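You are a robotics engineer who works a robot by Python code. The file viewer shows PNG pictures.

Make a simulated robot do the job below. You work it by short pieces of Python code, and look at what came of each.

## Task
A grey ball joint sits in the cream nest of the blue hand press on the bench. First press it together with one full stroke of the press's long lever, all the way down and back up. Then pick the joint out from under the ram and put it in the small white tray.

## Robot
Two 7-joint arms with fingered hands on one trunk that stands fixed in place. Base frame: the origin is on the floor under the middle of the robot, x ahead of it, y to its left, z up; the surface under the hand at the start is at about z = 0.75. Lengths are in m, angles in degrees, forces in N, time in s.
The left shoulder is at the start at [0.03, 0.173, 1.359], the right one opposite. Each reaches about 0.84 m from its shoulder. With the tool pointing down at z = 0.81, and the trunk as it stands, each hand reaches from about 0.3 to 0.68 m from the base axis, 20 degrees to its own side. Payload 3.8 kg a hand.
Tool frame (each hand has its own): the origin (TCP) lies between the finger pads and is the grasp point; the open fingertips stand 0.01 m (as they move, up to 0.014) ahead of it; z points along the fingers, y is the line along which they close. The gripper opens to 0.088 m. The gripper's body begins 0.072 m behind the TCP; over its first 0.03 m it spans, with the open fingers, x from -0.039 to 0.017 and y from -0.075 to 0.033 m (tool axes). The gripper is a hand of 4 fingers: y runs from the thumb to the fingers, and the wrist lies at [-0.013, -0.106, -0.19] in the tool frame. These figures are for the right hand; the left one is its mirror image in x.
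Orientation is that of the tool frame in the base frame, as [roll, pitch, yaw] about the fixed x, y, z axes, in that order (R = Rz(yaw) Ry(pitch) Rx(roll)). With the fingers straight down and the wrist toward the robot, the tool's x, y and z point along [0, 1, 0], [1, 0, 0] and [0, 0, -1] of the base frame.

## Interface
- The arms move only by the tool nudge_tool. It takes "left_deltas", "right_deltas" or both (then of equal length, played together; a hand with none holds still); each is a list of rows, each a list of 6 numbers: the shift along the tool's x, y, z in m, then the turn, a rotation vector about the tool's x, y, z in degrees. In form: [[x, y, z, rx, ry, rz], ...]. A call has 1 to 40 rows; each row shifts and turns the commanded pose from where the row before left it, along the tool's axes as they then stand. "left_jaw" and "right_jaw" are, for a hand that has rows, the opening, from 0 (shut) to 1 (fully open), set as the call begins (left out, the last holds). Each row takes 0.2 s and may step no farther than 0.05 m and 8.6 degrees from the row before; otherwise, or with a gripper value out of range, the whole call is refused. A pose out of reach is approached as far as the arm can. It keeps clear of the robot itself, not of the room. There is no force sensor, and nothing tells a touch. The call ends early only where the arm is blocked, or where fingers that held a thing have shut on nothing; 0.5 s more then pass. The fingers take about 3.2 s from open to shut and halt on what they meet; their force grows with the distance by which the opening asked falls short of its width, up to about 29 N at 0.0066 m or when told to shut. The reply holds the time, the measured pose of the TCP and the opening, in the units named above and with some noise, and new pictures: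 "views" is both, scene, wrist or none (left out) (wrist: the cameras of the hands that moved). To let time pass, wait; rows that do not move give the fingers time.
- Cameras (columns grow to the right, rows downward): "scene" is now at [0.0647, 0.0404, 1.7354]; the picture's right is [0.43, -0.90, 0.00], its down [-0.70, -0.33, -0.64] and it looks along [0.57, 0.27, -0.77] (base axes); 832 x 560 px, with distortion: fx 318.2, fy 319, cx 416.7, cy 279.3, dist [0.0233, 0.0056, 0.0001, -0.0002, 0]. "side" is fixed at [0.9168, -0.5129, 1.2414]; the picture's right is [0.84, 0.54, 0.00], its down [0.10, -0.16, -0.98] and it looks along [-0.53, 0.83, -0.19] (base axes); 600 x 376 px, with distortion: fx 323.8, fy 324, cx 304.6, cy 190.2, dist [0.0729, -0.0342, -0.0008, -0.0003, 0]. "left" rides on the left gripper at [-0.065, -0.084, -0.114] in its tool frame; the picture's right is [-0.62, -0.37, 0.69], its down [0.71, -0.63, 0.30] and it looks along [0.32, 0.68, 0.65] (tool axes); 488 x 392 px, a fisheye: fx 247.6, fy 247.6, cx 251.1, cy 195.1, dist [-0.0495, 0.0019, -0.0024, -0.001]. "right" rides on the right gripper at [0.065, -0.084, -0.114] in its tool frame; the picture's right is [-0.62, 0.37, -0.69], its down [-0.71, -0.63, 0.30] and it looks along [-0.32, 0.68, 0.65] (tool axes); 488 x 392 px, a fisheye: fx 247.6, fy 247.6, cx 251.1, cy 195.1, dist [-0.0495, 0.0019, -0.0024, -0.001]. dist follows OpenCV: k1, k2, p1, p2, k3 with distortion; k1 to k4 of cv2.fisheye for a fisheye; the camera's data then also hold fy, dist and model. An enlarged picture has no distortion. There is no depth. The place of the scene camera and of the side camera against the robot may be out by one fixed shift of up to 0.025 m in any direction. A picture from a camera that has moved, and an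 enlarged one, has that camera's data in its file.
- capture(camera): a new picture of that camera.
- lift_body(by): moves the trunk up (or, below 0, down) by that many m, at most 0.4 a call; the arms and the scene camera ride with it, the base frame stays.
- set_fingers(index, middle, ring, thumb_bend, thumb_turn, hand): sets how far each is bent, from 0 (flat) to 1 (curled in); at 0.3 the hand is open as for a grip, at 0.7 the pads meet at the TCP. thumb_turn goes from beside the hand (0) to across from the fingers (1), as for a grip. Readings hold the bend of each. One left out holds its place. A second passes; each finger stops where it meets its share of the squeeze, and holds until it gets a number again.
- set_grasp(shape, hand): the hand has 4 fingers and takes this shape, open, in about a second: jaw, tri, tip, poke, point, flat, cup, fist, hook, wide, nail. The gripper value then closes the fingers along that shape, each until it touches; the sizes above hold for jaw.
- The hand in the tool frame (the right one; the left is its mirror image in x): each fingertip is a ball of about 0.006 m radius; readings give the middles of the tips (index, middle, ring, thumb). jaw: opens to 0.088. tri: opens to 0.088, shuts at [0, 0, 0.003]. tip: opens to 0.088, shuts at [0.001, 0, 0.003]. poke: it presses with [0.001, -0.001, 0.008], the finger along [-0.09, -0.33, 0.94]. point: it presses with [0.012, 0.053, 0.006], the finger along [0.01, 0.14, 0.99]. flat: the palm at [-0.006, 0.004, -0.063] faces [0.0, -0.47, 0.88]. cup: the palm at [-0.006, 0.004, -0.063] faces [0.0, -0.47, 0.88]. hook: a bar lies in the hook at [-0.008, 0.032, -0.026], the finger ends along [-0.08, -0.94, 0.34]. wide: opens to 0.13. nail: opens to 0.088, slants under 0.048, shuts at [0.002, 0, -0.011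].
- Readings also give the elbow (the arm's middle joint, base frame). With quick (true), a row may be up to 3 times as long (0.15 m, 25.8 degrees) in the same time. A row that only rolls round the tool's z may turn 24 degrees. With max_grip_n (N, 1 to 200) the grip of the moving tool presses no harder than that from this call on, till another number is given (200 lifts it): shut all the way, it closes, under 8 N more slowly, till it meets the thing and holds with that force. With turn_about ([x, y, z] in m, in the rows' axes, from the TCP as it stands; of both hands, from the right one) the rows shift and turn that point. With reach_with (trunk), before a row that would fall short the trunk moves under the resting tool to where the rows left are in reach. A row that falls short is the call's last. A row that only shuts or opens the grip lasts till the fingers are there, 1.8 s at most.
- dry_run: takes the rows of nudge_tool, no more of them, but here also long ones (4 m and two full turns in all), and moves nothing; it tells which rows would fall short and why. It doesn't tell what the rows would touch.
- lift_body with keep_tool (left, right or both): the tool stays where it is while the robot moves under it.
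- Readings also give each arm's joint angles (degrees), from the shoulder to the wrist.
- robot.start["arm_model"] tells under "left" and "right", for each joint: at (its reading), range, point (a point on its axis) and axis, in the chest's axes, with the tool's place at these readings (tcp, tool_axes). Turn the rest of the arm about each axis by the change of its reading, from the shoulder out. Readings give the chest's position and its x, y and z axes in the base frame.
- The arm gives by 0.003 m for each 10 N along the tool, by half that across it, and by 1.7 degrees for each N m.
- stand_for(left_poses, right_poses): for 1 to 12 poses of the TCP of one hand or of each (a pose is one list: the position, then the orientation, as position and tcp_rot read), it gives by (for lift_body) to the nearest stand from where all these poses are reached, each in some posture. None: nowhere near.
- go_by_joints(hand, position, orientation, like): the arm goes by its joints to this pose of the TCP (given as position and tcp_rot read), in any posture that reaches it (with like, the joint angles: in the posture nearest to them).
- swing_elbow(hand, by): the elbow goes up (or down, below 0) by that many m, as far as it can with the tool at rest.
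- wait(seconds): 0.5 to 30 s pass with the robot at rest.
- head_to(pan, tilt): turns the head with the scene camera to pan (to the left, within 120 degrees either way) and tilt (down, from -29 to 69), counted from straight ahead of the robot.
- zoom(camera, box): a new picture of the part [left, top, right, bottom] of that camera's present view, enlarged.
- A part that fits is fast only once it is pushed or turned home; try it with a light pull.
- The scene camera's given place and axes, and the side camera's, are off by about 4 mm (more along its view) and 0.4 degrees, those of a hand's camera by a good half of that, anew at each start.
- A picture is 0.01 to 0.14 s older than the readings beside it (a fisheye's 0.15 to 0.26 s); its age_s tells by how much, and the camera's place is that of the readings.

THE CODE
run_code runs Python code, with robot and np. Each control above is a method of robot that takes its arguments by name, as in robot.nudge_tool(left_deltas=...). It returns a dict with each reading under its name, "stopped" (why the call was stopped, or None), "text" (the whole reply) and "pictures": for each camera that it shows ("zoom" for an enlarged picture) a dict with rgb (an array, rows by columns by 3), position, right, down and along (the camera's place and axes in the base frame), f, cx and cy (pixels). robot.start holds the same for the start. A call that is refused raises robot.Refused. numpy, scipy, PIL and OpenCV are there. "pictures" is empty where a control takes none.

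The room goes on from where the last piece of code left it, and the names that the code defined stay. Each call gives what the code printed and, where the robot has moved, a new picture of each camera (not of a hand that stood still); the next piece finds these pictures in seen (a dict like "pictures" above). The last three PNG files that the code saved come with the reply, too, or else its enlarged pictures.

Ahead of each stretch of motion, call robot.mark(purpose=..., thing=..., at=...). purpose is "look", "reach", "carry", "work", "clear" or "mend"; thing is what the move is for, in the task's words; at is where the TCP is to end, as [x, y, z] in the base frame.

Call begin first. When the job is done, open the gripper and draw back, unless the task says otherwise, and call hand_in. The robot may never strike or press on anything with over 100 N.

Request:
begin()

```text
The code runs in /workdir/runs/start0.
time_s: 0.0
left_position: [0.4746, 0.3926, 1.4082]
left_tcp_rot: [179.9, 0.0, 90.0]
left_grip_width: 0.0875
left_shape: jaw
left_bend: [0.3, 0.3, 0.3, 0.3, 0.97]
left_fingertips: [[-0.0053, 0.0492, 0.0018], [0.0089, 0.0501, 0.0038], [0.023, 0.05, 0.0008], [-0.0001, -0.0504, 0.0009]]
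left_joint angles: [19.8, 5.2, -2.3, 94.2, -2.2, 39.2, -27.6]
left_elbow: [0.0898, 0.3011, 1.6495]
right_position: [0.5527, -0.0421, 1.3257]
right_tcp_rot: [179.9, 0.1, 90.0]
right_grip_width: 0.0875
right_shape: jaw
right_bend: [0.3, 0.3, 0.3, 0.3, 0.97]
right_fingertips: [[0.0046, 0.0487, 0.0026], [-0.0087, 0.0502, 0.0027], [-0.0229, 0.0494, 0.0008], [-0.0001, -0.0502, 0.0006]]
right_joint angles: [-42.7, 32.8, -28.5, 98.2, -33.1, 26.0, 42.1]
right_elbow: [0.1865, -0.1479, 1.6402]
trunk travel left (down, up): [-0.366, 0.224]
chest position: [-0.0004, -0.0003, 1.3592]
chest axes: [[1.0, 0.0, -0.0003], [0.0, 1.0, -0.0001], [0.0003, 0.0001, 1.0]]
head pan, tilt: [25.5, 50.5]
at 0 s; pictures: scene, right, left, side
```

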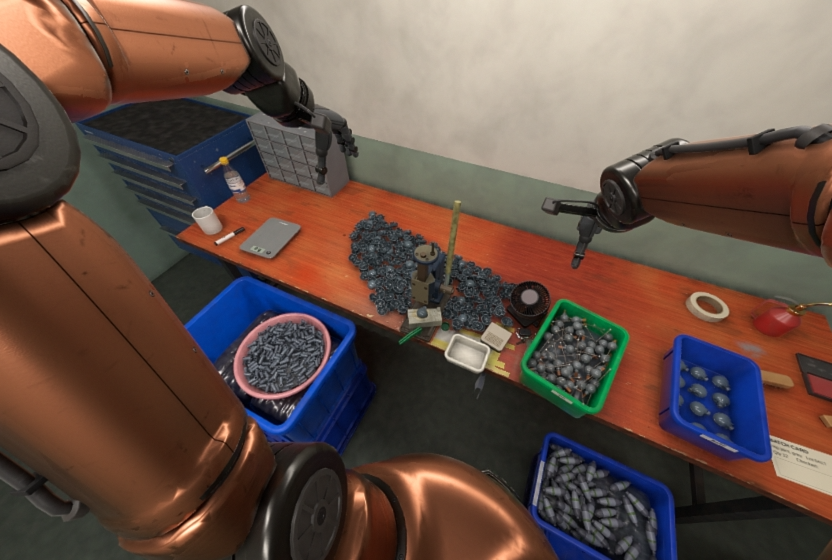

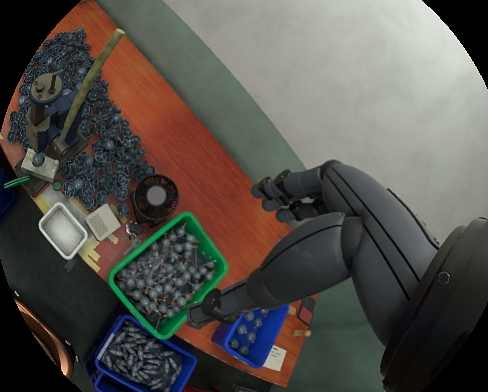

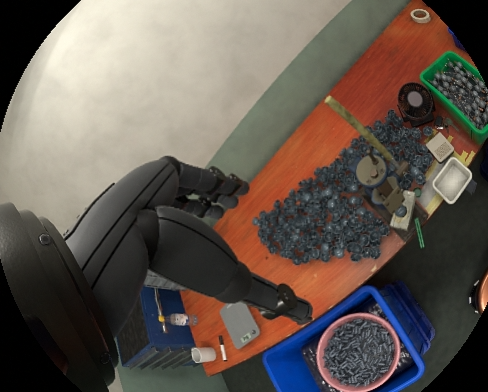

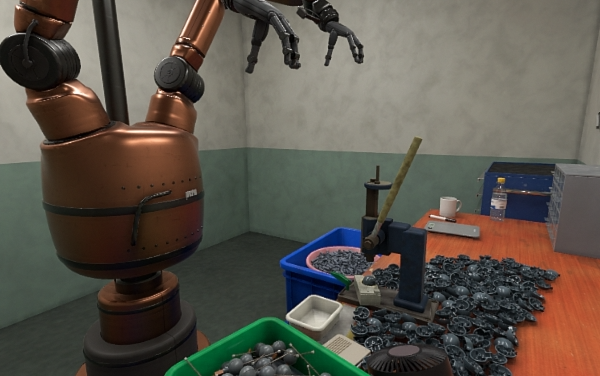

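```python
from PIL import Image
import json
print(robot.start.keys())
print(json.dumps(robot.start['arm_model'],default=str))
for k,p in robot.start['pictures'].items():
    print(k,{a:b for a,b in p.items() if a!='rgb'})
Z={}
def zz(name,cam,box):
    r=robot.zoom(camera=cam,box=box); p=r['pictures']['zoom']; Z[name]=p
    Image.fromarray(p['rgb']).save(name+'.png'); print(name,p['rgb'].shape,{a:b for a,b in p.items() if a!='rgb'})
zz('s1','scene',[350,190,530,380])
zz('d1','side',[270,125,480,350])
zz('r1','right',[0,20,160,270])
```

```text
dict_keys(['stopped', 'text', 'time_s', 'left_position', 'left_tcp_rot', 'left_grip_width', 'left_shape', 'left_bend', 'left_fingertips', 'left_joint angles', 'left_elbow', 'right_position', 'right_tcp_rot', 'right_grip_width', 'right_shape', 'right_bend', 'right_fingertips', 'right_joint angles', 'right_elbow', 'trunk travel left (down, up)', 'chest position', 'chest axes', 'head pan, tilt', 'pictures', 'arm_model'])
{"left": {"at": [19.79, 5.21, -2.32, 94.22, -2.22, 39.22, -27.6], "range": [[-129.0, 129.0], [-84.0, 118.0], [-147.0, 147.0], [2.0, 147.0], [-164.0, 164.0], [-115.0, 115.0], [-172.0, 172.0]], "point": [[0.0297, 0.1191, -0.1483], [0.0297, 0.1733, 0.0003], [0.0379, 0.2091, 0.0898], [0.0899, 0.3041, 0.2909], [0.1824, 0.3459, 0.2963], [0.3673, 0.4052, 0.2395], [0.4094, 0.4052, 0.1836]], "axis": [[-0.0002, 0.3428, 0.9394], [-0.3385, 0.8839, -0.3226], [-0.0853, -0.3703, -0.925], [-0.3761, 0.8716, -0.3143], [-0.9139, -0.293, 0.2811], [-0.3699, 0.8862, -0.2789], [-0.6021, -0.0001, 0.7984]], "slides": [false, false, false, false, false, false, false], "tcp": [0.4733, 0.3926, 0.0497], "tool_axes": [[0.0, 1.0, 0.0001], [1.0, 0.0, 0.0004], [0.0004, 0.0001, -1.0]]}, "right": {"at": [-42.68, 32.75, -28.49, 98.25, -33.14, 25.96, 42.1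], "range": [[-129.0, 129.0], [-84.0, 118.0], [-147.0, 147.0], [2.0, 147.0], [-164.0, 164.0], [-115.0, 115.0], [-172.0, 172.0]], "point": [[0.0297, -0.1193, -0.1483], [0.0297, -0.1736, 0.0003], [0.0681, -0.1682, 0.0888], [0.1886, -0.1447, 0.2815], [0.2832, -0.1133, 0.262], [0.4453, -0.054, 0.1563], [0.4875, -0.054, 0.1004]], "axis": [[0.0002, 0.343, -0.9394], [-0.6779, 0.6906, 0.252], [0.3975, 0.056, 0.9159], [-0.3008, 0.9509, 0.0724], [0.8009, 0.2931, -0.5221], [-0.5349, 0.7421, -0.4039], [0.6024, -0.0003, -0.7982]], "slides": [false, false, false, false, false, false, false], "tcp": [0.5514, -0.0414, -0.0334], "tool_axes": [[0.0003, 1.0, -0.0002], [1.0, -0.0003, 0.0007], [0.0007, -0.0002, -1.0]]}}
scene {'position': array([0.0647, 0.0404, 1.7354]), 'right': array([ 0.4304, -0.9026,  0.    ]), 'down': array([-0.6963, -0.332 , -0.6363]), 'along': array([ 0.5744,  0.2739, -0.7714]), 'f': 318.2, 'cx': 416.7, 'cy': 279.3, 'fy': 319.0, 'dist': array([ 0.0233,  0.0056,  0.0001, -0.0002,  0.    ]), 'model': 'radial', 'age_s': 0.034}
right {'position': array([0.4691, 0.0251, 1.4394]), 'right': array([ 0.3687, -0.62  ,  0.6926]), 'down': array([-0.6302, -0.7144, -0.3042]), 'along': array([ 0.6834, -0.3243, -0.654 ]), 'f': 247.6, 'cx': 251.1, 'cy': 195.1, 'fy': 247.6, 'dist': array([-0.0495,  0.0019, -0.0024, -0.001 ]), 'model': 'fisheye', 'age_s': 0.197}
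left {'position': array([0.391 , 0.3281, 1.5214]), 'right': array([-0.3691, -0.6198, -0.6925]), 'down': array([-0.6294,  0.715 , -0.3046]), 'along': array([ 0.6839,  0.3233, -0.6541]), 'f': 247.6, 'cx': 251.1, 'cy': 195.1, 'fy': 247.6, 'dist': array([-0.0495,  0.0019, -0.0024, -0.001 ]), 'model': 'fisheye', 'age_s': 0.23}
side {'position': array([ 0.9168, -0.5129,  1.2414]), 'right': array([0.8445, 0.5355, 0.    ]), 'down': array([ 0.1027, -0.1619, -0.9814]), 'along': array([-0.5256,  0.8288, -0.1918]), 'f': 323.8, 'cx': 304.6, 'cy': 190.2, 'fy': 324.0, 'dist': array([ 0.0729, -0.0342, -0.0008, -0.0003,  0.    ]), 'model': 'radial', 'age_s': 0.107}
s1 (563, 832, 3) {'position': array([0.0647, 0.0404, 1.7354]), 'right': array([ 0.4304, -0.9026,  0.    ]), 'down': array([-0.6963, -0.332 , -0.6363]), 'along': array([ 0.5744,  0.2739, -0.7714]), 'f': 947.4, 'cx': 346.9, 'cy': 264.7, 'age_s': 0.034}
d1 (377, 600, 3) {'position': array([ 0.9168, -0.5129,  1.2414]), 'right': array([0.8445, 0.5355, 0.    ]), 'down': array([ 0.1027, -0.1619, -0.9814]), 'along': array([-0.5256,  0.8288, -0.1918]), 'f': 548.5, 'cx': 183.2, 'cy': 109.8, 'age_s': 0.107}
r1 (488, 488, 3) {'position': array([0.4691, 0.0251, 1.4394]), 'right': array([ 0.3687, -0.62  ,  0.6926]), 'down': array([-0.6302, -0.7144, -0.3042]), 'along': array([ 0.6834, -0.3243, -0.654 ]), 'f': 113.8, 'cx': 243.8, 'cy': 243.8, 'age_s': 0.197}
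at 0 s; pictures: s1.png, d1.png, r1.png
```

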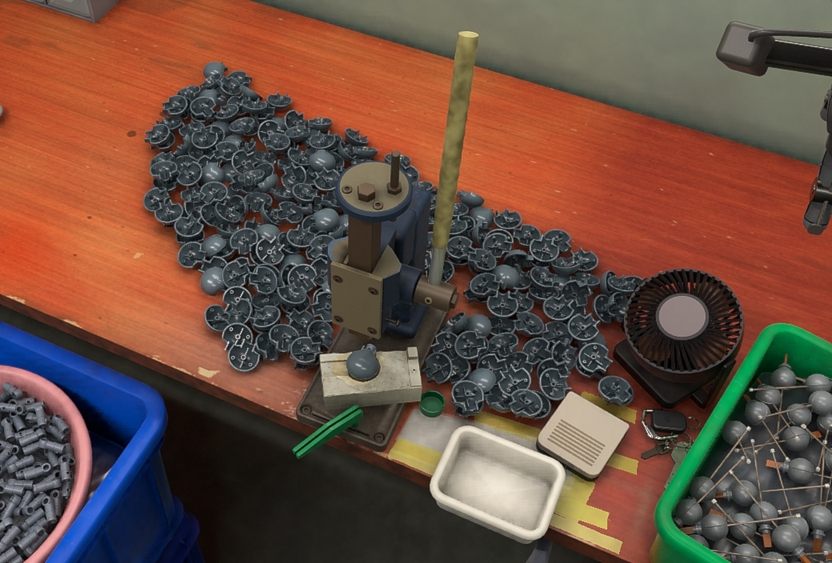

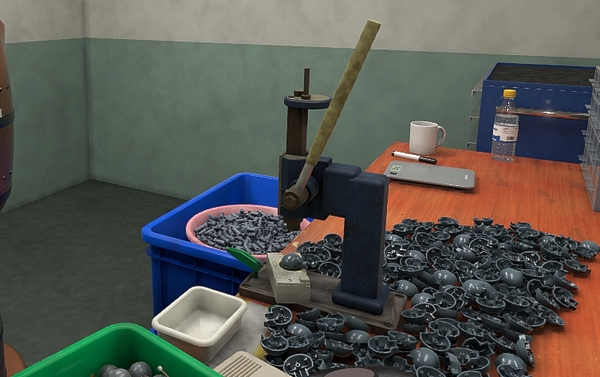

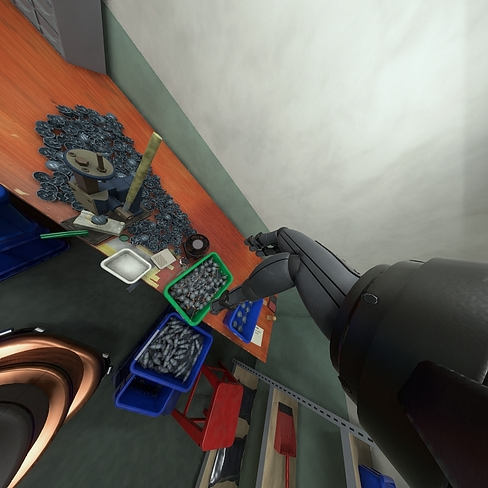

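```python
zz('s2','scene',[380,255,480,345])
zz('d2','side',[335,225,435,315])
zz('d3','side',[345,130,445,230])
```

```text
s2 (563, 832, 3) {'position': array([0.0647, 0.0404, 1.7354]), 'right': array([ 0.4304, -0.9026,  0.    ]), 'down': array([-0.6963, -0.332 , -0.6363]), 'along': array([ 0.5744,  0.2739, -0.7714]), 'f': 1997.7, 'cx': 332.5, 'cy': 152.3, 'age_s': 0.034}
d2 (377, 600, 3) {'position': array([ 0.9168, -0.5129,  1.2414]), 'right': array([0.8445, 0.5355, 0.    ]), 'down': array([ 0.1027, -0.1619, -0.9814]), 'along': array([-0.5256,  0.8288, -0.1918]), 'f': 1368.5, 'cx': -36.4, 'cy': -145.6, 'age_s': 0.107}
d3 (377, 600, 3) {'position': array([ 0.9168, -0.5129,  1.2414]), 'right': array([0.8445, 0.5355, 0.    ]), 'down': array([ 0.1027, -0.1619, -0.9814]), 'along': array([-0.5256,  0.8288, -0.1918]), 'f': 1223.9, 'cx': -38.4, 'cy': 226.3, 'age_s': 0.107}
at 0 s; pictures: s2.png, d2.png, d3.png
```

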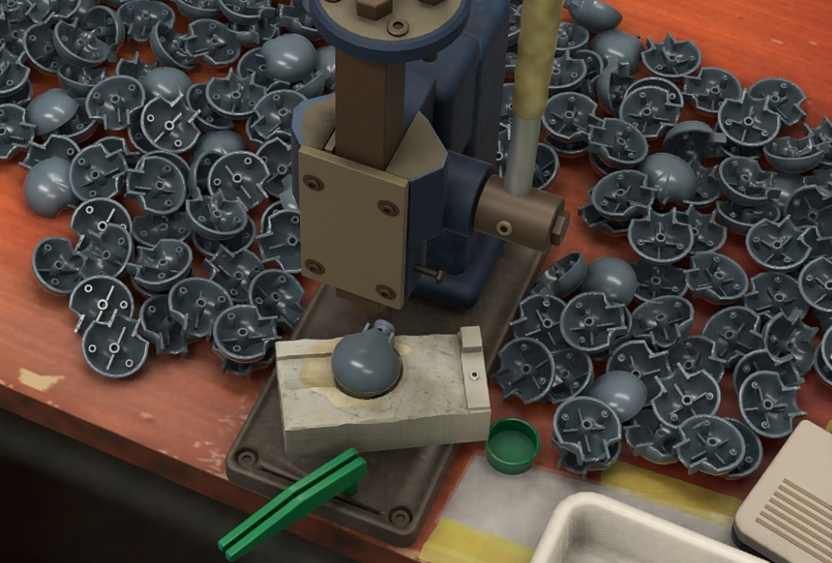

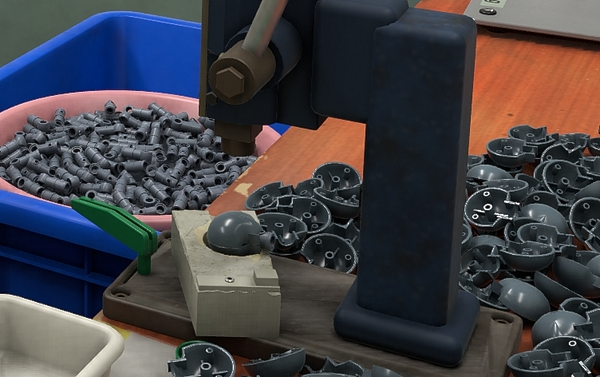

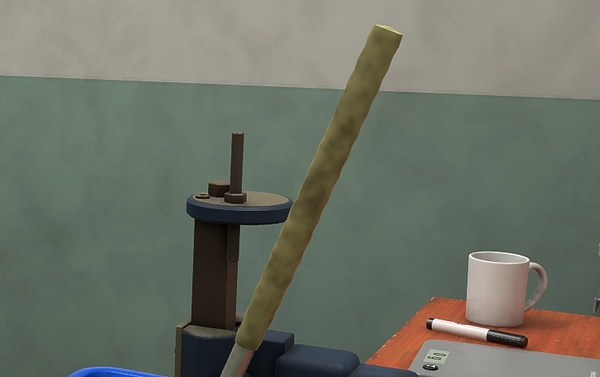

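```python
zz('l2','left',[320,85,440,240])
zz('r2','right',[20,110,90,190])
zz('r3','right',[60,20,140,110])
```

```text
l2 (488, 488, 3) {'position': array([0.391 , 0.3281, 1.5214]), 'right': array([-0.3691, -0.6198, -0.6925]), 'down': array([-0.6294,  0.715 , -0.3046]), 'along': array([ 0.6839,  0.3233, -0.6541]), 'f': 537.1, 'cx': -140.1, 'cy': 357.0, 'age_s': 0.23}
r2 (488, 488, 3) {'position': array([0.4691, 0.0251, 1.4394]), 'right': array([ 0.3687, -0.62  ,  0.6926]), 'down': array([-0.6302, -0.7144, -0.3042]), 'along': array([ 0.6834, -0.3243, -0.654 ]), 'f': 559.4, 'cx': 926.8, 'cy': 421.4, 'age_s': 0.197}
r3 (488, 488, 3) {'position': array([0.4691, 0.0251, 1.4394]), 'right': array([ 0.3687, -0.62  ,  0.6926]), 'down': array([-0.6302, -0.7144, -0.3042]), 'along': array([ 0.6834, -0.3243, -0.654 ]), 'f': 278.8, 'cx': 597.6, 'cy': 597.6, 'age_s': 0.197}
at 0 s; pictures: l2.png, r2.png, r3.png
```

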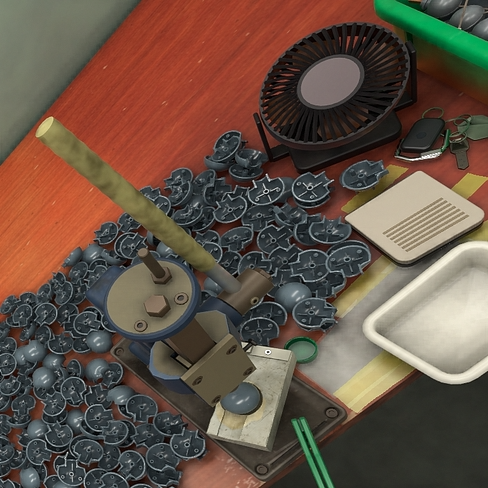

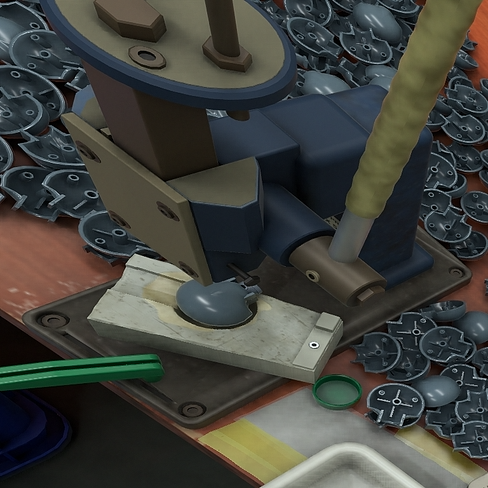

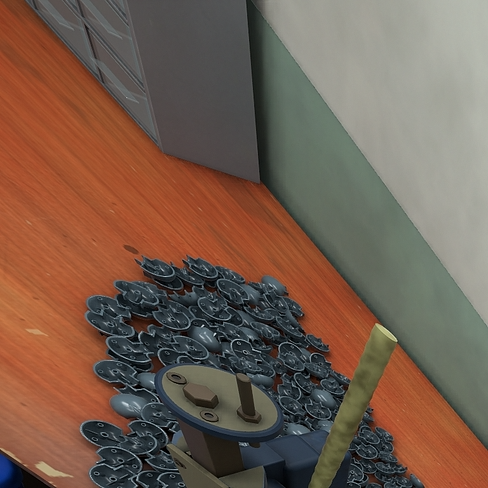

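```python
from scipy.optimize import least_squares
from scipy.spatial.transform import Rotation as Rot
import cv2
np.set_printoptions(precision=4,suppress=True,linewidth=150)
def ray(p,u,v):
    if p.get('model')=='fisheye':
        K=np.array([[p['f'],0,p['cx']],[0,p['fy'],p['cy']],[0,0,1.]])
        x,y=cv2.fisheye.undistortPoints(np.array([[[u,v]]],float),K,np.array(p['dist'],float))[0,0]
    elif p.get('model')=='radial':
        K=np.array([[p['f'],0,p['cx']],[0,p['fy'],p['cy']],[0,0,1.]])
        x,y=cv2.undistortPoints(np.array([[[u,v]]],float),K,np.array(p['dist'],float))[0,0]
    else:
        x=(u-p['cx'])/p['f'];y=(v-p['cy'])/p['f']
    d=x*np.array(p['right'])+y*np.array(p['down'])+np.array(p['along'])
    return np.array(p['position']),d/np.linalg.norm(d)
def tri(rays):
    A=np.zeros((3,3));b=np.zeros(3)
    for o,d in rays:
        M=np.eye(3)-np.outer(d,d);A+=M;b+=M@o
    X=np.linalg.solve(A,b)
    return X,np.array([np.linalg.norm(np.cross(X-o,d)) for o,d in rays])
obs={
'tip':dict(s1=(468,35),d3=(388,30),l2=(44,127),r3=(386,333)),
'stop':dict(s1=(395,154),d3=(237,133),l2=(143,252),r3=(243,376)),
'hex':dict(s1=(366,189),d3=(219,183),l2=(155,304),r3=(200,393)),
'ball':dict(s2=(366,364),d2=(233,237),l2=(241,398),r2=(214,303)),
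'hubend':dict(s2=(563,228),d2=(229,83),r2=(371,296)),
'set':dict(s2=(504,228),l2=(255,299),r2=(312,275)),
'nscrew':dict(s2=(474,376),d2=(229,279),l2=(268,352),r2=(313,344)),
'bfr':dict(s2=(400,516),l2=(331,412),r2=(191,409),d2=(121,294)),
'bfl':dict(s2=(247,457),l2=(262,469),r2=(54,320)),
'ptl':dict(s2=(313,183),r2=(88,152),l2=(197,380)),
'ptr':dict(s2=(388,208),r2=(168,211),l2=(230,349)),
'pbl':dict(s2=(315,267),r2=(118,219),l2=(216,398)),
'pbr':dict(s2=(385,292),r2=(187,269),l2=(246,371)),
'bbr':dict(d2=(502,317),r2=(456,271)),
}
for k,o in obs.items():
    print(k,*tri([ray(Z[n],*uv) for n,uv in o.items()]))
    h=[ray(Z[n],*uv) for n,uv in o.items() if n[0] in 'lr']
    if len(h)==2: print('    hands',*tri(h))
    h=[ray(Z[n],*uv) for n,uv in o.items() if n[0] in 'sd']
    if len(h)==2: print('    fixed',*tri(h))
```

```text
tip [0.7347 0.2438 1.211 ] [0.0054 0.0057 0.0057 0.0066]
    hands [0.738  0.246  1.2011] [0.0007 0.0007]
    fixed [0.737  0.2417 1.2162] [0.0004 0.0004]
stop [0.6364 0.2677 1.1428] [0.0034 0.0038 0.0048 0.0049]
    hands [0.639  0.2701 1.1325] [0.0001 0.0001]
    fixed [0.6382 0.2663 1.1462] [0.0005 0.0005]
hex [0.6186 0.2874 1.1054] [0.0036 0.0034 0.0048 0.0059]
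    hands [0.6217 0.2906 1.0927] [0.001 0.001]
    fixed [0.6202 0.2859 1.1089] [0.0001 0.0001]
ball [0.6172 0.2874 0.8195] [0.0034 0.0025 0.0039 0.0029]
    hands [0.6188 0.2902 0.8073] [0.0007 0.0007]
    fixed [0.619  0.2847 0.822 ] [0.0013 0.0013]
hubend [0.6445 0.1946 0.9622] [0.0017 0.0029 0.0035]
    fixed [0.6467 0.1939 0.9627] [0.0013 0.0013]
set [0.6307 0.2212 0.96  ] [0.004  0.0028 0.0024]
    hands [0.6309 0.2228 0.9546] [0.0009 0.0009]
nscrew [0.6362 0.2322 0.8197] [0.0042 0.0027 0.004  0.0022]
    hands [0.6382 0.2346 0.8082] [0.0007 0.0007]
    fixed [0.6376 0.2289 0.8224] [0.0021 0.0021]
bfr [0.56   0.2403 0.7835] [0.0036 0.0038 0.0022 0.0022]
    hands [0.5612 0.2426 0.772 ] [0.0012 0.0012]
    fixed [0.561  0.2375 0.786 ] [0.0019 0.0019]
bfl [0.5583 0.3308 0.7771] [0.0029 0.0025 0.0017]
    hands [0.5583 0.3331 0.7703] [0.0006 0.0006]
ptl [0.6003 0.3086 0.9814] [0.0037 0.003  0.0024]
    hands [0.6006 0.3105 0.9753] [0.0012 0.0012]
ptr [0.6024 0.2705 0.9807] [0.004  0.0031 0.0027]
    hands [0.6026 0.2724 0.9746] [0.0014 0.0014]
pbl [0.5999 0.3081 0.9155] [0.0032 0.0026 0.0024]
    hands [0.6001 0.3101 0.91  ] [0.0013 0.0013]
pbr [0.6023 0.2709 0.9128] [0.0038 0.0031 0.0029]
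    hands [0.6025 0.2729 0.9066] [0.0017 0.0017]
bbr [0.778  0.2435 0.8251] [0.0202 0.0202]
at 0 s; pictures: none, as the robot has not moved
```

```python
obs.pop('bbr')
cams='sdlr'
def unpack(x):
    sh=x[:3]; C={c:(x[3+6*i:6+6*i]+(sh if c in 'sd' else 0),x[6+6*i:9+6*i]) for i,c in enumerate(cams)}
    return C,x[27:].reshape(-1,3)
def cray(n,uv,C,p=None):
    p=p if p is not None else Z[n]
    o,d=ray(p,*uv); t,r=C[n[0]]
    return o+t,Rot.from_rotvec(r).apply(d)
def res(x):
    C,P=unpack(x); r=list(x[:3]/0.012)
    for i,c in enumerate(cams):
        s=1 if c in 'sd' else .55
        r+=list(x[3+6*i:6+6*i]/(0.003*s))+list(x[6+6*i:9+6*i]/np.radians(0.28*s))
    for X,(k,o) in zip(P,obs.items()):
        for n,uv in o.items():
            oo,d=cray(n,uv,C); r+=list(np.cross(X-oo,d)/(0.0006 if k not in('ball','hubend') else 0.002))
    return np.array(r)
x0=np.r_[np.zeros(27),np.concatenate([tri([ray(Z[n],*uv) for n,uv in o.items()])[0] for o in obs.values()])]
sol=least_squares(res,x0); C,P=unpack(sol.x); print(sol.cost)
for c in C: print(c,C[c][0],np.degrees(C[c][1]))
PT=dict(zip(obs,P))
for k in PT: print(k,PT[k])
def T(**o): return tri([cray(n,uv,C) for n,uv in o.items()])
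def onz(n,uv,z):
    o,d=cray(n,uv,C); return o+d*(z-o[2])/d[2]
print('lever base',T(s2=(517,190),d2=(253,49),r2=(343,254),l2=(233,285)))
print('wrap start',T(s2=(529,112),d3=(246,343),r2=(362,208),l2=(208,265)))
print('clamp tip',T(s2=(225,546),d2=(76,200)))
print('clamp back',T(s2=(358,456),d2=(152,233),l2=(299,421),r2=(157,362)))
print('cap',T(s2=(513,441),r2=(337,390),l2=(300,349)))
print('ram bottom', tri([cray('d2',(238,152),C),(PT['hex'],np.array([0,0,1.]))]))
zz('s3','scene',[435,320,505,385])
zz('d4','side',[275,280,365,350])
zz('d5','side',[350,255,392,310])
```

```text
11.055432851375526
s [ 0.0022 -0.     -0.0163] [ 0.2805 -0.0241  0.1393]
d [ 0.0019  0.0002 -0.0153] [-0.0633  0.1842 -0.0768]
l [-0.0006  0.0001  0.0001] [-0.0319  0.0237  0.0088]
r [ 0.0006 -0.0001  0.0002] [-0.0385 -0.0511 -0.0571]
tip [0.739  0.2458 1.2006]
stop [0.64   0.2702 1.1311]
hex [0.6219 0.2901 1.0931]
ball [0.6199 0.29   0.8055]
hubend [0.6479 0.1988 0.9467]
set [0.6316 0.2227 0.9529]
nscrew [0.639  0.2341 0.8059]
bfr [0.562  0.2423 0.7697]
bfl [0.5589 0.3329 0.7695]
ptl [0.6012 0.3105 0.9741]
ptr [0.6032 0.2722 0.9735]
pbl [0.6008 0.3101 0.9079]
pbr [0.6032 0.2726 0.9053]
lever base (array([0.6519, 0.2244, 0.96  ]), array([0.0014, 0.0005, 0.0003, 0.001 ]))
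wrap start (array([0.6657, 0.2281, 1.0001]), array([0.0007, 0.0009, 0.0005, 0.0013]))
clamp tip (array([0.4939, 0.3109, 0.7925]), array([0.0015, 0.0015]))
clamp back (array([0.5684, 0.2709, 0.8014]), array([0.0005, 0.0021, 0.0023, 0.0014]))
cap (array([0.6331, 0.2063, 0.7661]), array([0.0005, 0.0001, 0.0005]))
ram bottom (array([0.6215, 0.29  , 0.8652]), array([0.0004, 0.0004]))
s3 (563, 832, 3) {'position': array([0.0647, 0.0404, 1.7354]), 'right': array([ 0.4304, -0.9026,  0.    ]), 'down': array([-0.6963, -0.332 , -0.6363]), 'along': array([ 0.5744,  0.2739, -0.7714]), 'f': 2772.0, 'cx': -47.4, 'cy': -353.2, 'age_s': 0.034}
d4 (377, 600, 3) {'position': array([ 0.9168, -0.5129,  1.2414]), 'right': array([0.8445, 0.5355, 0.    ]), 'down': array([ 0.1027, -0.1619, -0.9814]), 'along': array([-0.5256,  0.8288, -0.1918]), 'f': 1785.6, 'cx': 215.6, 'cy': -491.9, 'age_s': 0.107}
d5 (377, 600, 3) {'position': array([ 0.9168, -0.5129,  1.2414]), 'right': array([0.8445, 0.5355, 0.    ]), 'down': array([ 0.1027, -0.1619, -0.9814]), 'along': array([-0.5256,  0.8288, -0.1918]), 'f': 2246.2, 'cx': -157.1, 'cy': -446.4, 'age_s': 0.107}
at 0 s; pictures: s3.png, d4.png, d5.png
```

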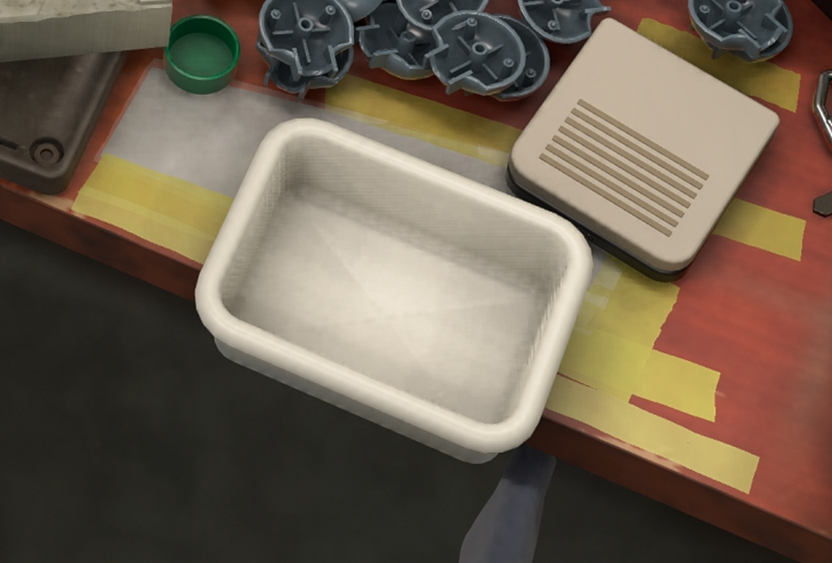

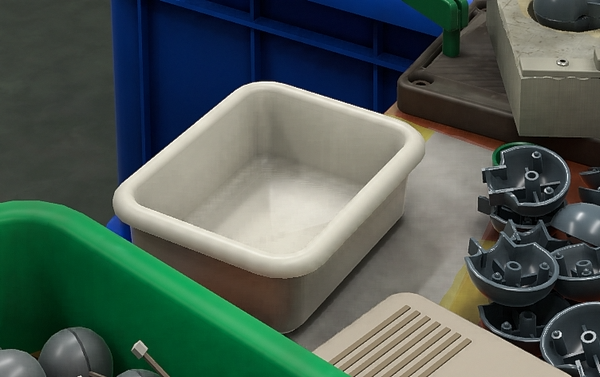

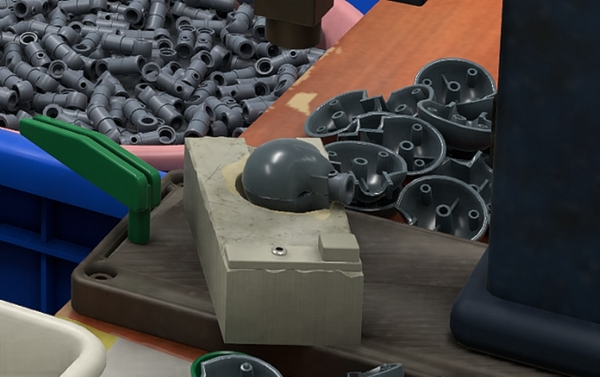

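```python
print('tray corners')
for a,b in [((292,128),(415,135)),((580,243),(295,265)),((505,437),(122,203)),((207,305),(260,87))]:
    print(T(s3=a,d4=b))
print('tray floor',T(s3=(392,312),d4=(272,222)))
print('nest FR top',T(s2=(489,409),d5=(227,268),r2=(314,368)))
print('nest FL top',T(s2=(284,429),d5=(185,139),r2=(88,317)))
print('nest BL top',T(s2=(277,342),d5=(321,139),r2=(134,254)))
print('nest FR bottom',T(s2=(488,438),d5=(226,344),r2=(311,382)))
print('ball',T(s2=(366,364),d5=(287,183)))
print('stub end',T(s2=(385,324),d5=(347,187),r2=(257,290)))
print('stop bottom', tri([cray('d3',(233,261),C),(PT['stop'],np.array([0,0,1.]))]))
print('head top', tri([cray('d3',(233,333),C),(PT['stop'],np.array([0,0,1.]))]))
print('plate corners',T(s2=(403,309),r2=(205,286),d2=(201,116)),T(s2=(406,184),r2=(186,203),d3=(177,327)))
zz('d6','side',[220,0,380,90])
zz('s4','scene',[270,70,380,200])
zz('s5','scene',[520,150,660,280])
```

```text
tray corners
(array([0.5992, 0.1576, 0.7937]), array([0.0005, 0.0005]))
(array([0.6007, 0.0451, 0.793 ]), array([0.0011, 0.0011]))
(array([0.5167, 0.0456, 0.7923]), array([0.0003, 0.0003]))
(array([0.5176, 0.1587, 0.7931]), array([0.0001, 0.0001]))
tray floor (array([0.558 , 0.0996, 0.7676]), array([0.0011, 0.0011]))
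nest FR top (array([0.6257, 0.2189, 0.8021]), array([0.0006, 0.0008, 0.0013]))
nest FL top (array([0.5669, 0.313 , 0.8009]), array([0.0004, 0.0005, 0.0005]))
nest BL top (array([0.6153, 0.342 , 0.8011]), array([0.0001, 0.0003, 0.0003]))
nest FR bottom (array([0.6254, 0.219 , 0.7713]), array([0.0011, 0.0004, 0.0013]))
ball (array([0.6208, 0.2901, 0.8049]), array([0.0002, 0.0002]))
stub end (array([0.6455, 0.2884, 0.8099]), array([0.0021, 0.0007, 0.0027]))
stop bottom (array([0.6403, 0.2703, 1.0438]), array([0.0004, 0.0004]))
head top (array([0.6412, 0.2706, 0.9933]), array([0.0014, 0.0014]))
plate corners (array([0.6044, 0.2637, 0.8951]), array([0.0009, 0.001 , 0.001 ])) (array([0.6052, 0.2633, 0.9938]), array([0.0008, 0.0008, 0.0004]))
d6 (377, 600, 3) {'position': array([ 0.9168, -0.5129,  1.2414]), 'right': array([0.8445, 0.5355, 0.    ]), 'down': array([ 0.1027, -0.1619, -0.9814]), 'along': array([-0.5256,  0.8288, -0.1918]), 'f': 1227.5, 'cx': 317.0, 'cy': 707.9, 'age_s': 0.107}
s4 (563, 832, 3) {'position': array([0.0647, 0.0404, 1.7354]), 'right': array([ 0.4304, -0.9026,  0.    ]), 'down': array([-0.6963, -0.332 , -0.6363]), 'along': array([ 0.5744,  0.2739, -0.7714]), 'f': 1400.5, 'cx': 816.5, 'cy': 908.9, 'age_s': 0.034}
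s5 (563, 832, 3) {'position': array([0.0647, 0.0404, 1.7354]), 'right': array([ 0.4304, -0.9026,  0.    ]), 'down': array([-0.6963, -0.332 , -0.6363]), 'along': array([ 0.5744,  0.2739, -0.7714]), 'f': 1390.2, 'cx': -332.3, 'cy': 560.0, 'age_s': 0.034}
at 0 s; pictures: d6.png, s4.png, s5.png
```

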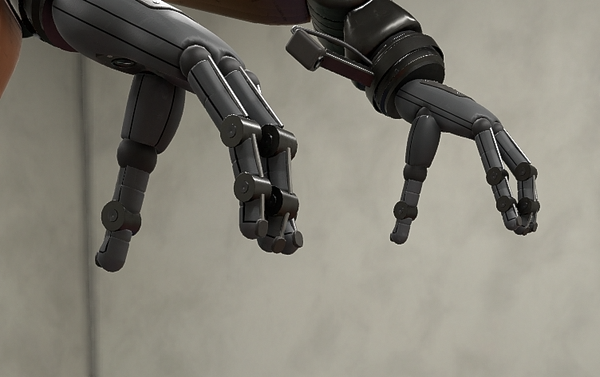

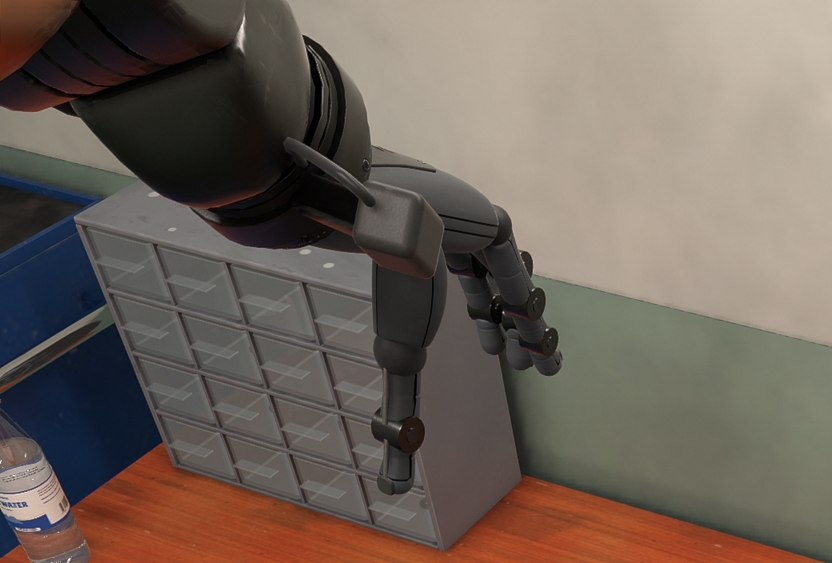

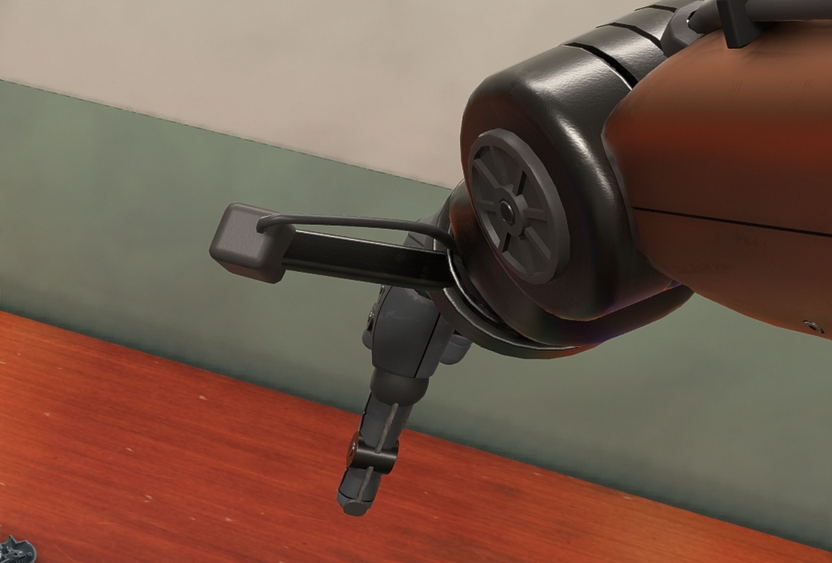

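```python
print(onz('d2',(502,317),.7697),onz('r2',(456,271),.7697),onz('l2',(119,351),.7697))
AM=robot.start['arm_model']
def fk(q,h='left',pts=False):
    m=AM[h]; R=np.eye(3);t=np.zeros(3);PP=[];AA=[]
    for i in range(7):
        a=np.array(m['axis'][i]);a/=np.linalg.norm(a);p=np.array(m['point'][i])
        PP.append(R@p+t);AA.append(R@a)
        Ri=cv2.Rodrigues(a*np.radians(q[i]-m['at'][i]))[0]
        t=t+R@(p-Ri@p);R=R@Ri
    P=R@np.array(m['tcp'])+t;RR=R@np.array(m['tool_axes']).T
    return (P,RR,np.array(PP),np.array(AA)) if pts else (P,RR)
RG=np.array(AM['left']['range'])
def ik(P,R,q0,chest,h='left',it=60,k=0.0):
    q=np.array(q0,float);Pc=P-np.array([0,0,chest])
    for _ in range(it):
        p,r,PP,AA=fk(q,h,True)
        e=np.r_[Pc-p,0.3*Rot.from_matrix(R@r.T).as_rotvec()]
        if np.linalg.norm(e)<2e-4: break
        J=np.r_[np.cross(AA,p-PP).T,0.3*AA.T]
        m=np.minimum(q-RG[:,0],RG[:,1]-q);W=np.diag(np.clip(m/30,0.02,1))
        dq=np.degrees(W@J.T@np.linalg.solve(J@W@J.T+1e-4*np.eye(6),e))
        dq*=min(1,10/np.abs(dq).max())
        q=np.clip(q+dq,RG[:,0]+1,RG[:,1]-1)
    return q,np.linalg.norm(e)
yaw=np.radians(2.5)
AX=np.array([np.sin(yaw),-np.cos(yaw),0])  # positive turn = lever toward the robot
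HUB=np.array([0.6474,0.2233,0.9475]);L0=PT['tip']-HUB;LL=np.linalg.norm(L0);L0/=LL;print(LL,L0)
def RA(th): return Rot.from_rotvec(AX*np.radians(th)).as_matrix()
print(RA(90)@L0)
def grip(phi,psi):
    x=-L0; z=AX-(AX@x)*x; z/=np.linalg.norm(z); y=np.cross(z,x)
    R=np.c_[x,y,z]
    return R@Rot.from_euler('x',-phi,degrees=True).as_matrix()@Rot.from_euler('y',psi,degrees=True).as_matrix()
print(grip(0,0),grip(30,0),grip(0,30))
qs=robot.start['left_joint angles']
def Rof(r,h='left'): return Rot.from_euler('xyz',r[h+'_tcp_rot'],degrees=True).as_matrix()
from scipy.spatial.transform import Slerp
Ps=np.array(robot.start['left_position']);Rs=Rof(robot.start)
import time;t0=time.time()
for chest in (1.15,1.02):
  for phi in (0,20,40,60,90):
    for psi in (0,25,50):
        Rg=grip(phi,psi);Pg=HUB+0.235*L0+0.015*Rg[:,2]
        q=qs;S=Slerp([0,1],Rot.from_matrix([Rs,Rg]));P0=Ps+[0,0,chest-1.359]
        for s in np.linspace(0,1,8): q,e=ik(P0+(Pg-P0)*s,S(s).as_matrix(),q,chest,it=25)
        q0=q;es=[]
        for th in range(0,151,10):
            q,e=ik(HUB+RA(th)@(Pg-HUB),RA(th)@Rg,q,chest,it=25);es.append(int(e*1000))
            if th==110:q1=q
        print(chest,phi,psi,es,q0.round(0),q1.round(0))
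print(time.time()-t0)
```

```text
[0.7803 0.3445 0.7697] [0.7852 0.2502 0.7697] [0.7815 0.3403 0.7697]
0.27012911041592713 [0.3391 0.0833 0.937 ]
[-0.9391  0.0275  0.3424]
[[-0.3391  0.9384  0.067 ]
 [-0.0833  0.041  -0.9957]
 [-0.937  -0.3432  0.0643]] [[-0.3391  0.7791  0.5272]
 [-0.0833  0.5333 -0.8418]
 [-0.937  -0.3294 -0.1159]] [[-0.3272  0.9384 -0.1115]
 [ 0.4257  0.041  -0.9039]
 [-0.8436 -0.3432 -0.4128]]
1.15 0 0 [4, 77, 173, 255, 316, 353, 365, 357, 322, 260, 180, 145, 0, 83, 98, 129] [22. 74. 13. 13. 50. 69. 19.] [  33.  112.   96.    3.   -1.  114. -104.]
1.15 0 25 [29, 30, 160, 281, 377, 446, 501, 530, 555, 582, 617, 599, 196, 126, 59, 100] [18. 66. 10. 18. 31. 72. 15.] [ -20.  100.  114.    3.    2.  114. -111.]
1.15 0 50 [48, 0, 158, 312, 436, 544, 664, 746, 874, 1133, 664, 0, 0, 5, 76, 145] [13. 61.  6. 22. 13. 73. 10.] [ 46.  72.  -0. 103.  86. 113. 169.]
1.15 20 0 [0, 0, 0, 0, 0, 0, 0, 0, 0, 0, 0, 0, 70, 162, 180, 227] [25. 50. 18. 61. 60. 32. -2.] [  63.  102.   51.   62.   38.  113. -123.]
1.15 20 25 [0, 0, 0, 0, 0, 0, 0, 0, 0, 0, 0, 0, 0, 70, 160, 185] [14. 54.  3. 40. 28. 49. 23.] [  87.  117.   71.   83.   19.   81. -124.]
1.15 20 50 [18, 108, 298, 458, 580, 718, 772, 795, 843, 968, 1168, 1134, 979, 1359, 1007, 940] [ 8. 63. -2. 15.  6. 70. 28.] [-114.   62.  143.    3.   32.  114.  -17.]
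1.15 40 0 [0, 0, 0, 0, 0, 0, 0, 0, 0, 0, 0, 4, 128, 219, 251, 314] [ 38.  50.  49.  78.  55.  -9. -12.] [  65.  117.   66.   60. -142. -114.   68.]
1.15 40 25 [0, 0, 0, 0, 0, 0, 0, 0, 0, 0, 0, 0, 4, 134, 211, 237] [ 3. 44. -9. 61. 17. 26. 44.] [  71.  104.   44.   81. -121. -105.   39.]
1.15 40 50 [1, 188, 395, 553, 705, 829, 834, 825, 775, 602, 374, 212, 174, 177, 158, 201] [  2.  64. -11.  13.  -4.  69.  50.] [ 31. 117.   6.   3. 140. 100. -96.]
1.15 60 0 [0, 0, 0, 0, 0, 0, 0, 0, 0, 0, 0, 53, 153, 241, 294, 342] [ 11.  41.  13.  83.  42. -25.  27.] [  62.  117.   65.   62. -126. -114.   68.]
1.15 60 25 [0, 0, 0, 0, 0, 0, 0, 0, 0, 0, 22, 86, 153, 220, 271, 308] [-18.  47. -36.  66.  -1.  21.  84.] [ -22.  117.  -61.   84.  102. -114.  142.]
1.15 60 50 [0, 196, 410, 573, 763, 889, 901, 894, 879, 734, 509, 291, 208, 199, 212, 222] [ -5.  66. -18.  13. -16.  71.  73.] [ 11. 117.  17.   3. 153.  92. -93.]
1.15 90 0 [0, 0, 0, 0, 0, 0, 0, 0, 0, 0, 0, 8, 81, 161, 184, 207] [ -41.   93. -104.   72.   57.   22.  105.] [ -26.  117.  -54.   71.  119. -114.  157.]
1.15 90 25 [0, 0, 0, 0, 0, 0, 0, 0, 0, 0, 0, 0, 26, 106, 177, 212] [-25.  60. -44.  51. -33.  47. 132.] [ -35.  117.  -48.   91.  108. -103.  150.]
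1.15 90 50 [30, 0, 0, 0, 0, 0, 0, 0, 0, 0, 0, 0, 0, 34, 118, 182] [-10.  72. -22.   8. -34.  85. 101.] [-48. 117. -45. 110.  99. -85. 143.]
1.02 0 0 [21, 0, 0, 0, 0, 0, 0, 0, 0, 0, 0, 0, 0, 0, 24, 112] [17. 65. 14.  8. 43. 72. 33.] [  64.   70.   46.   88.   44.   97. -129.]
1.02 0 25 [56, 15, 0, 0, 0, 0, 0, 0, 0, 0, 0, 0, 0, 0, 0, 25] [15. 55. 12. 20. 27. 74. 24.] [  74.   65.   45.  106.   56.   83. -152.]
1.02 0 50 [82, 37, 32, 188, 331, 450, 581, 743, 942, 1231, 176, 11, 0, 0, 0, 27] [ 9. 56.  8. 12. 10. 83. 18.] [ 48.  50.   7. 122.  90. 108. 171.]
1.02 20 0 [0, 0, 0, 0, 0, 0, 0, 0, 0, 0, 0, 0, 0, 8, 142, 205] [16. 44.  8. 48. 47. 41. 25.] [  61.   77.   43.   88.   55.  108. -133.]
1.02 20 25 [18, 0, 0, 0, 0, 0, 0, 0, 0, 0, 0, 0, 0, 0, 0, 128] [ 9. 58.  2.  8. 20. 70. 40.] [  71.   73.   43.  105.   65.   94. -153.]
1.02 20 50 [57, 7, 141, 317, 463, 596, 766, 907, 1014, 1122, 47, 38, 26, 37, 75, 154] [ 4. 53.  0. 16.  2. 76. 34.] [ 60.  62.  24. 122.  90. 105. 171.]
1.02 40 0 [0, 0, 0, 0, 0, 0, 0, 0, 0, 0, 0, 0, 0, 60, 187, 235] [ 6. 34.  0. 66. 39. 14. 36.] [  74.  114.   78.   89. -145.  -89.   69.]
1.02 40 25 [0, 0, 0, 0, 0, 0, 0, 0, 0, 0, 0, 0, 0, 0, 65, 168] [ -0.  46. -10.  33.   7.  51.  57.] [  75.   90.   51.  106. -114.  -92.   31.]
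1.02 40 50 [43, 23, 217, 404, 552, 728, 919, 933, 956, 990, 1074, 711, 1034, 1110, 879, 839] [-3. 52. -8. 18. -9. 73. 53.] [-85. 107. 135.   3.  74. 114. 126.]
1.02 60 0 [0, 0, 0, 0, 0, 0, 3, 0, 0, 0, 0, 9, 70, 134, 201, 243] [-28.  40. -46.  71.  21.   6.  78.] [ -30.  117.  -75.   91.  113. -114.  158.]
1.02 60 25 [0, 0, 0, 0, 0, 0, 0, 0, 0, 0, 0, 0, 23, 84, 149, 200] [-13.  44. -23.  42. -13.  46.  86.] [ -34.  111.  -63.  109.   97. -114.  150.]
1.02 60 50 [43, 25, 224, 419, 579, 786, 975, 975, 966, 989, 949, 700, 504, 193, 141, 145] [ -9.  54. -14.  18. -22.  76.  72.] [-20. 117.  46.   3. 112.  94. -38.]
1.02 90 0 [0, 0, 0, 0, 0, 0, 0, 0, 0, 0, 0, 0, 0, 4, 83, 137] [-40.  63. -76.  59. -16.  30. 142.] [-48. 117. -70.  96. 128. -90. 150.]
1.02 90 25 [7, 0, 0, 0, 0, 0, 0, 0, 0, 0, 0, 0, 0, 0, 24, 111] [-15.  63. -24.  11. -40.  74. 113.] [-57. 117. -63. 114. 114. -76. 146.]
1.02 90 50 [69, 18, 0, 0, 0, 2, 22, 74, 181, 317, 469, 621, 768, 905, 1036, 427] [-15.  58. -18.  18. -39.  86.  98.] [  82.   74.   46.  146. -163.  114.  171.]
4.350047826766968
at 0 s; pictures: none, as the robot has not moved
```

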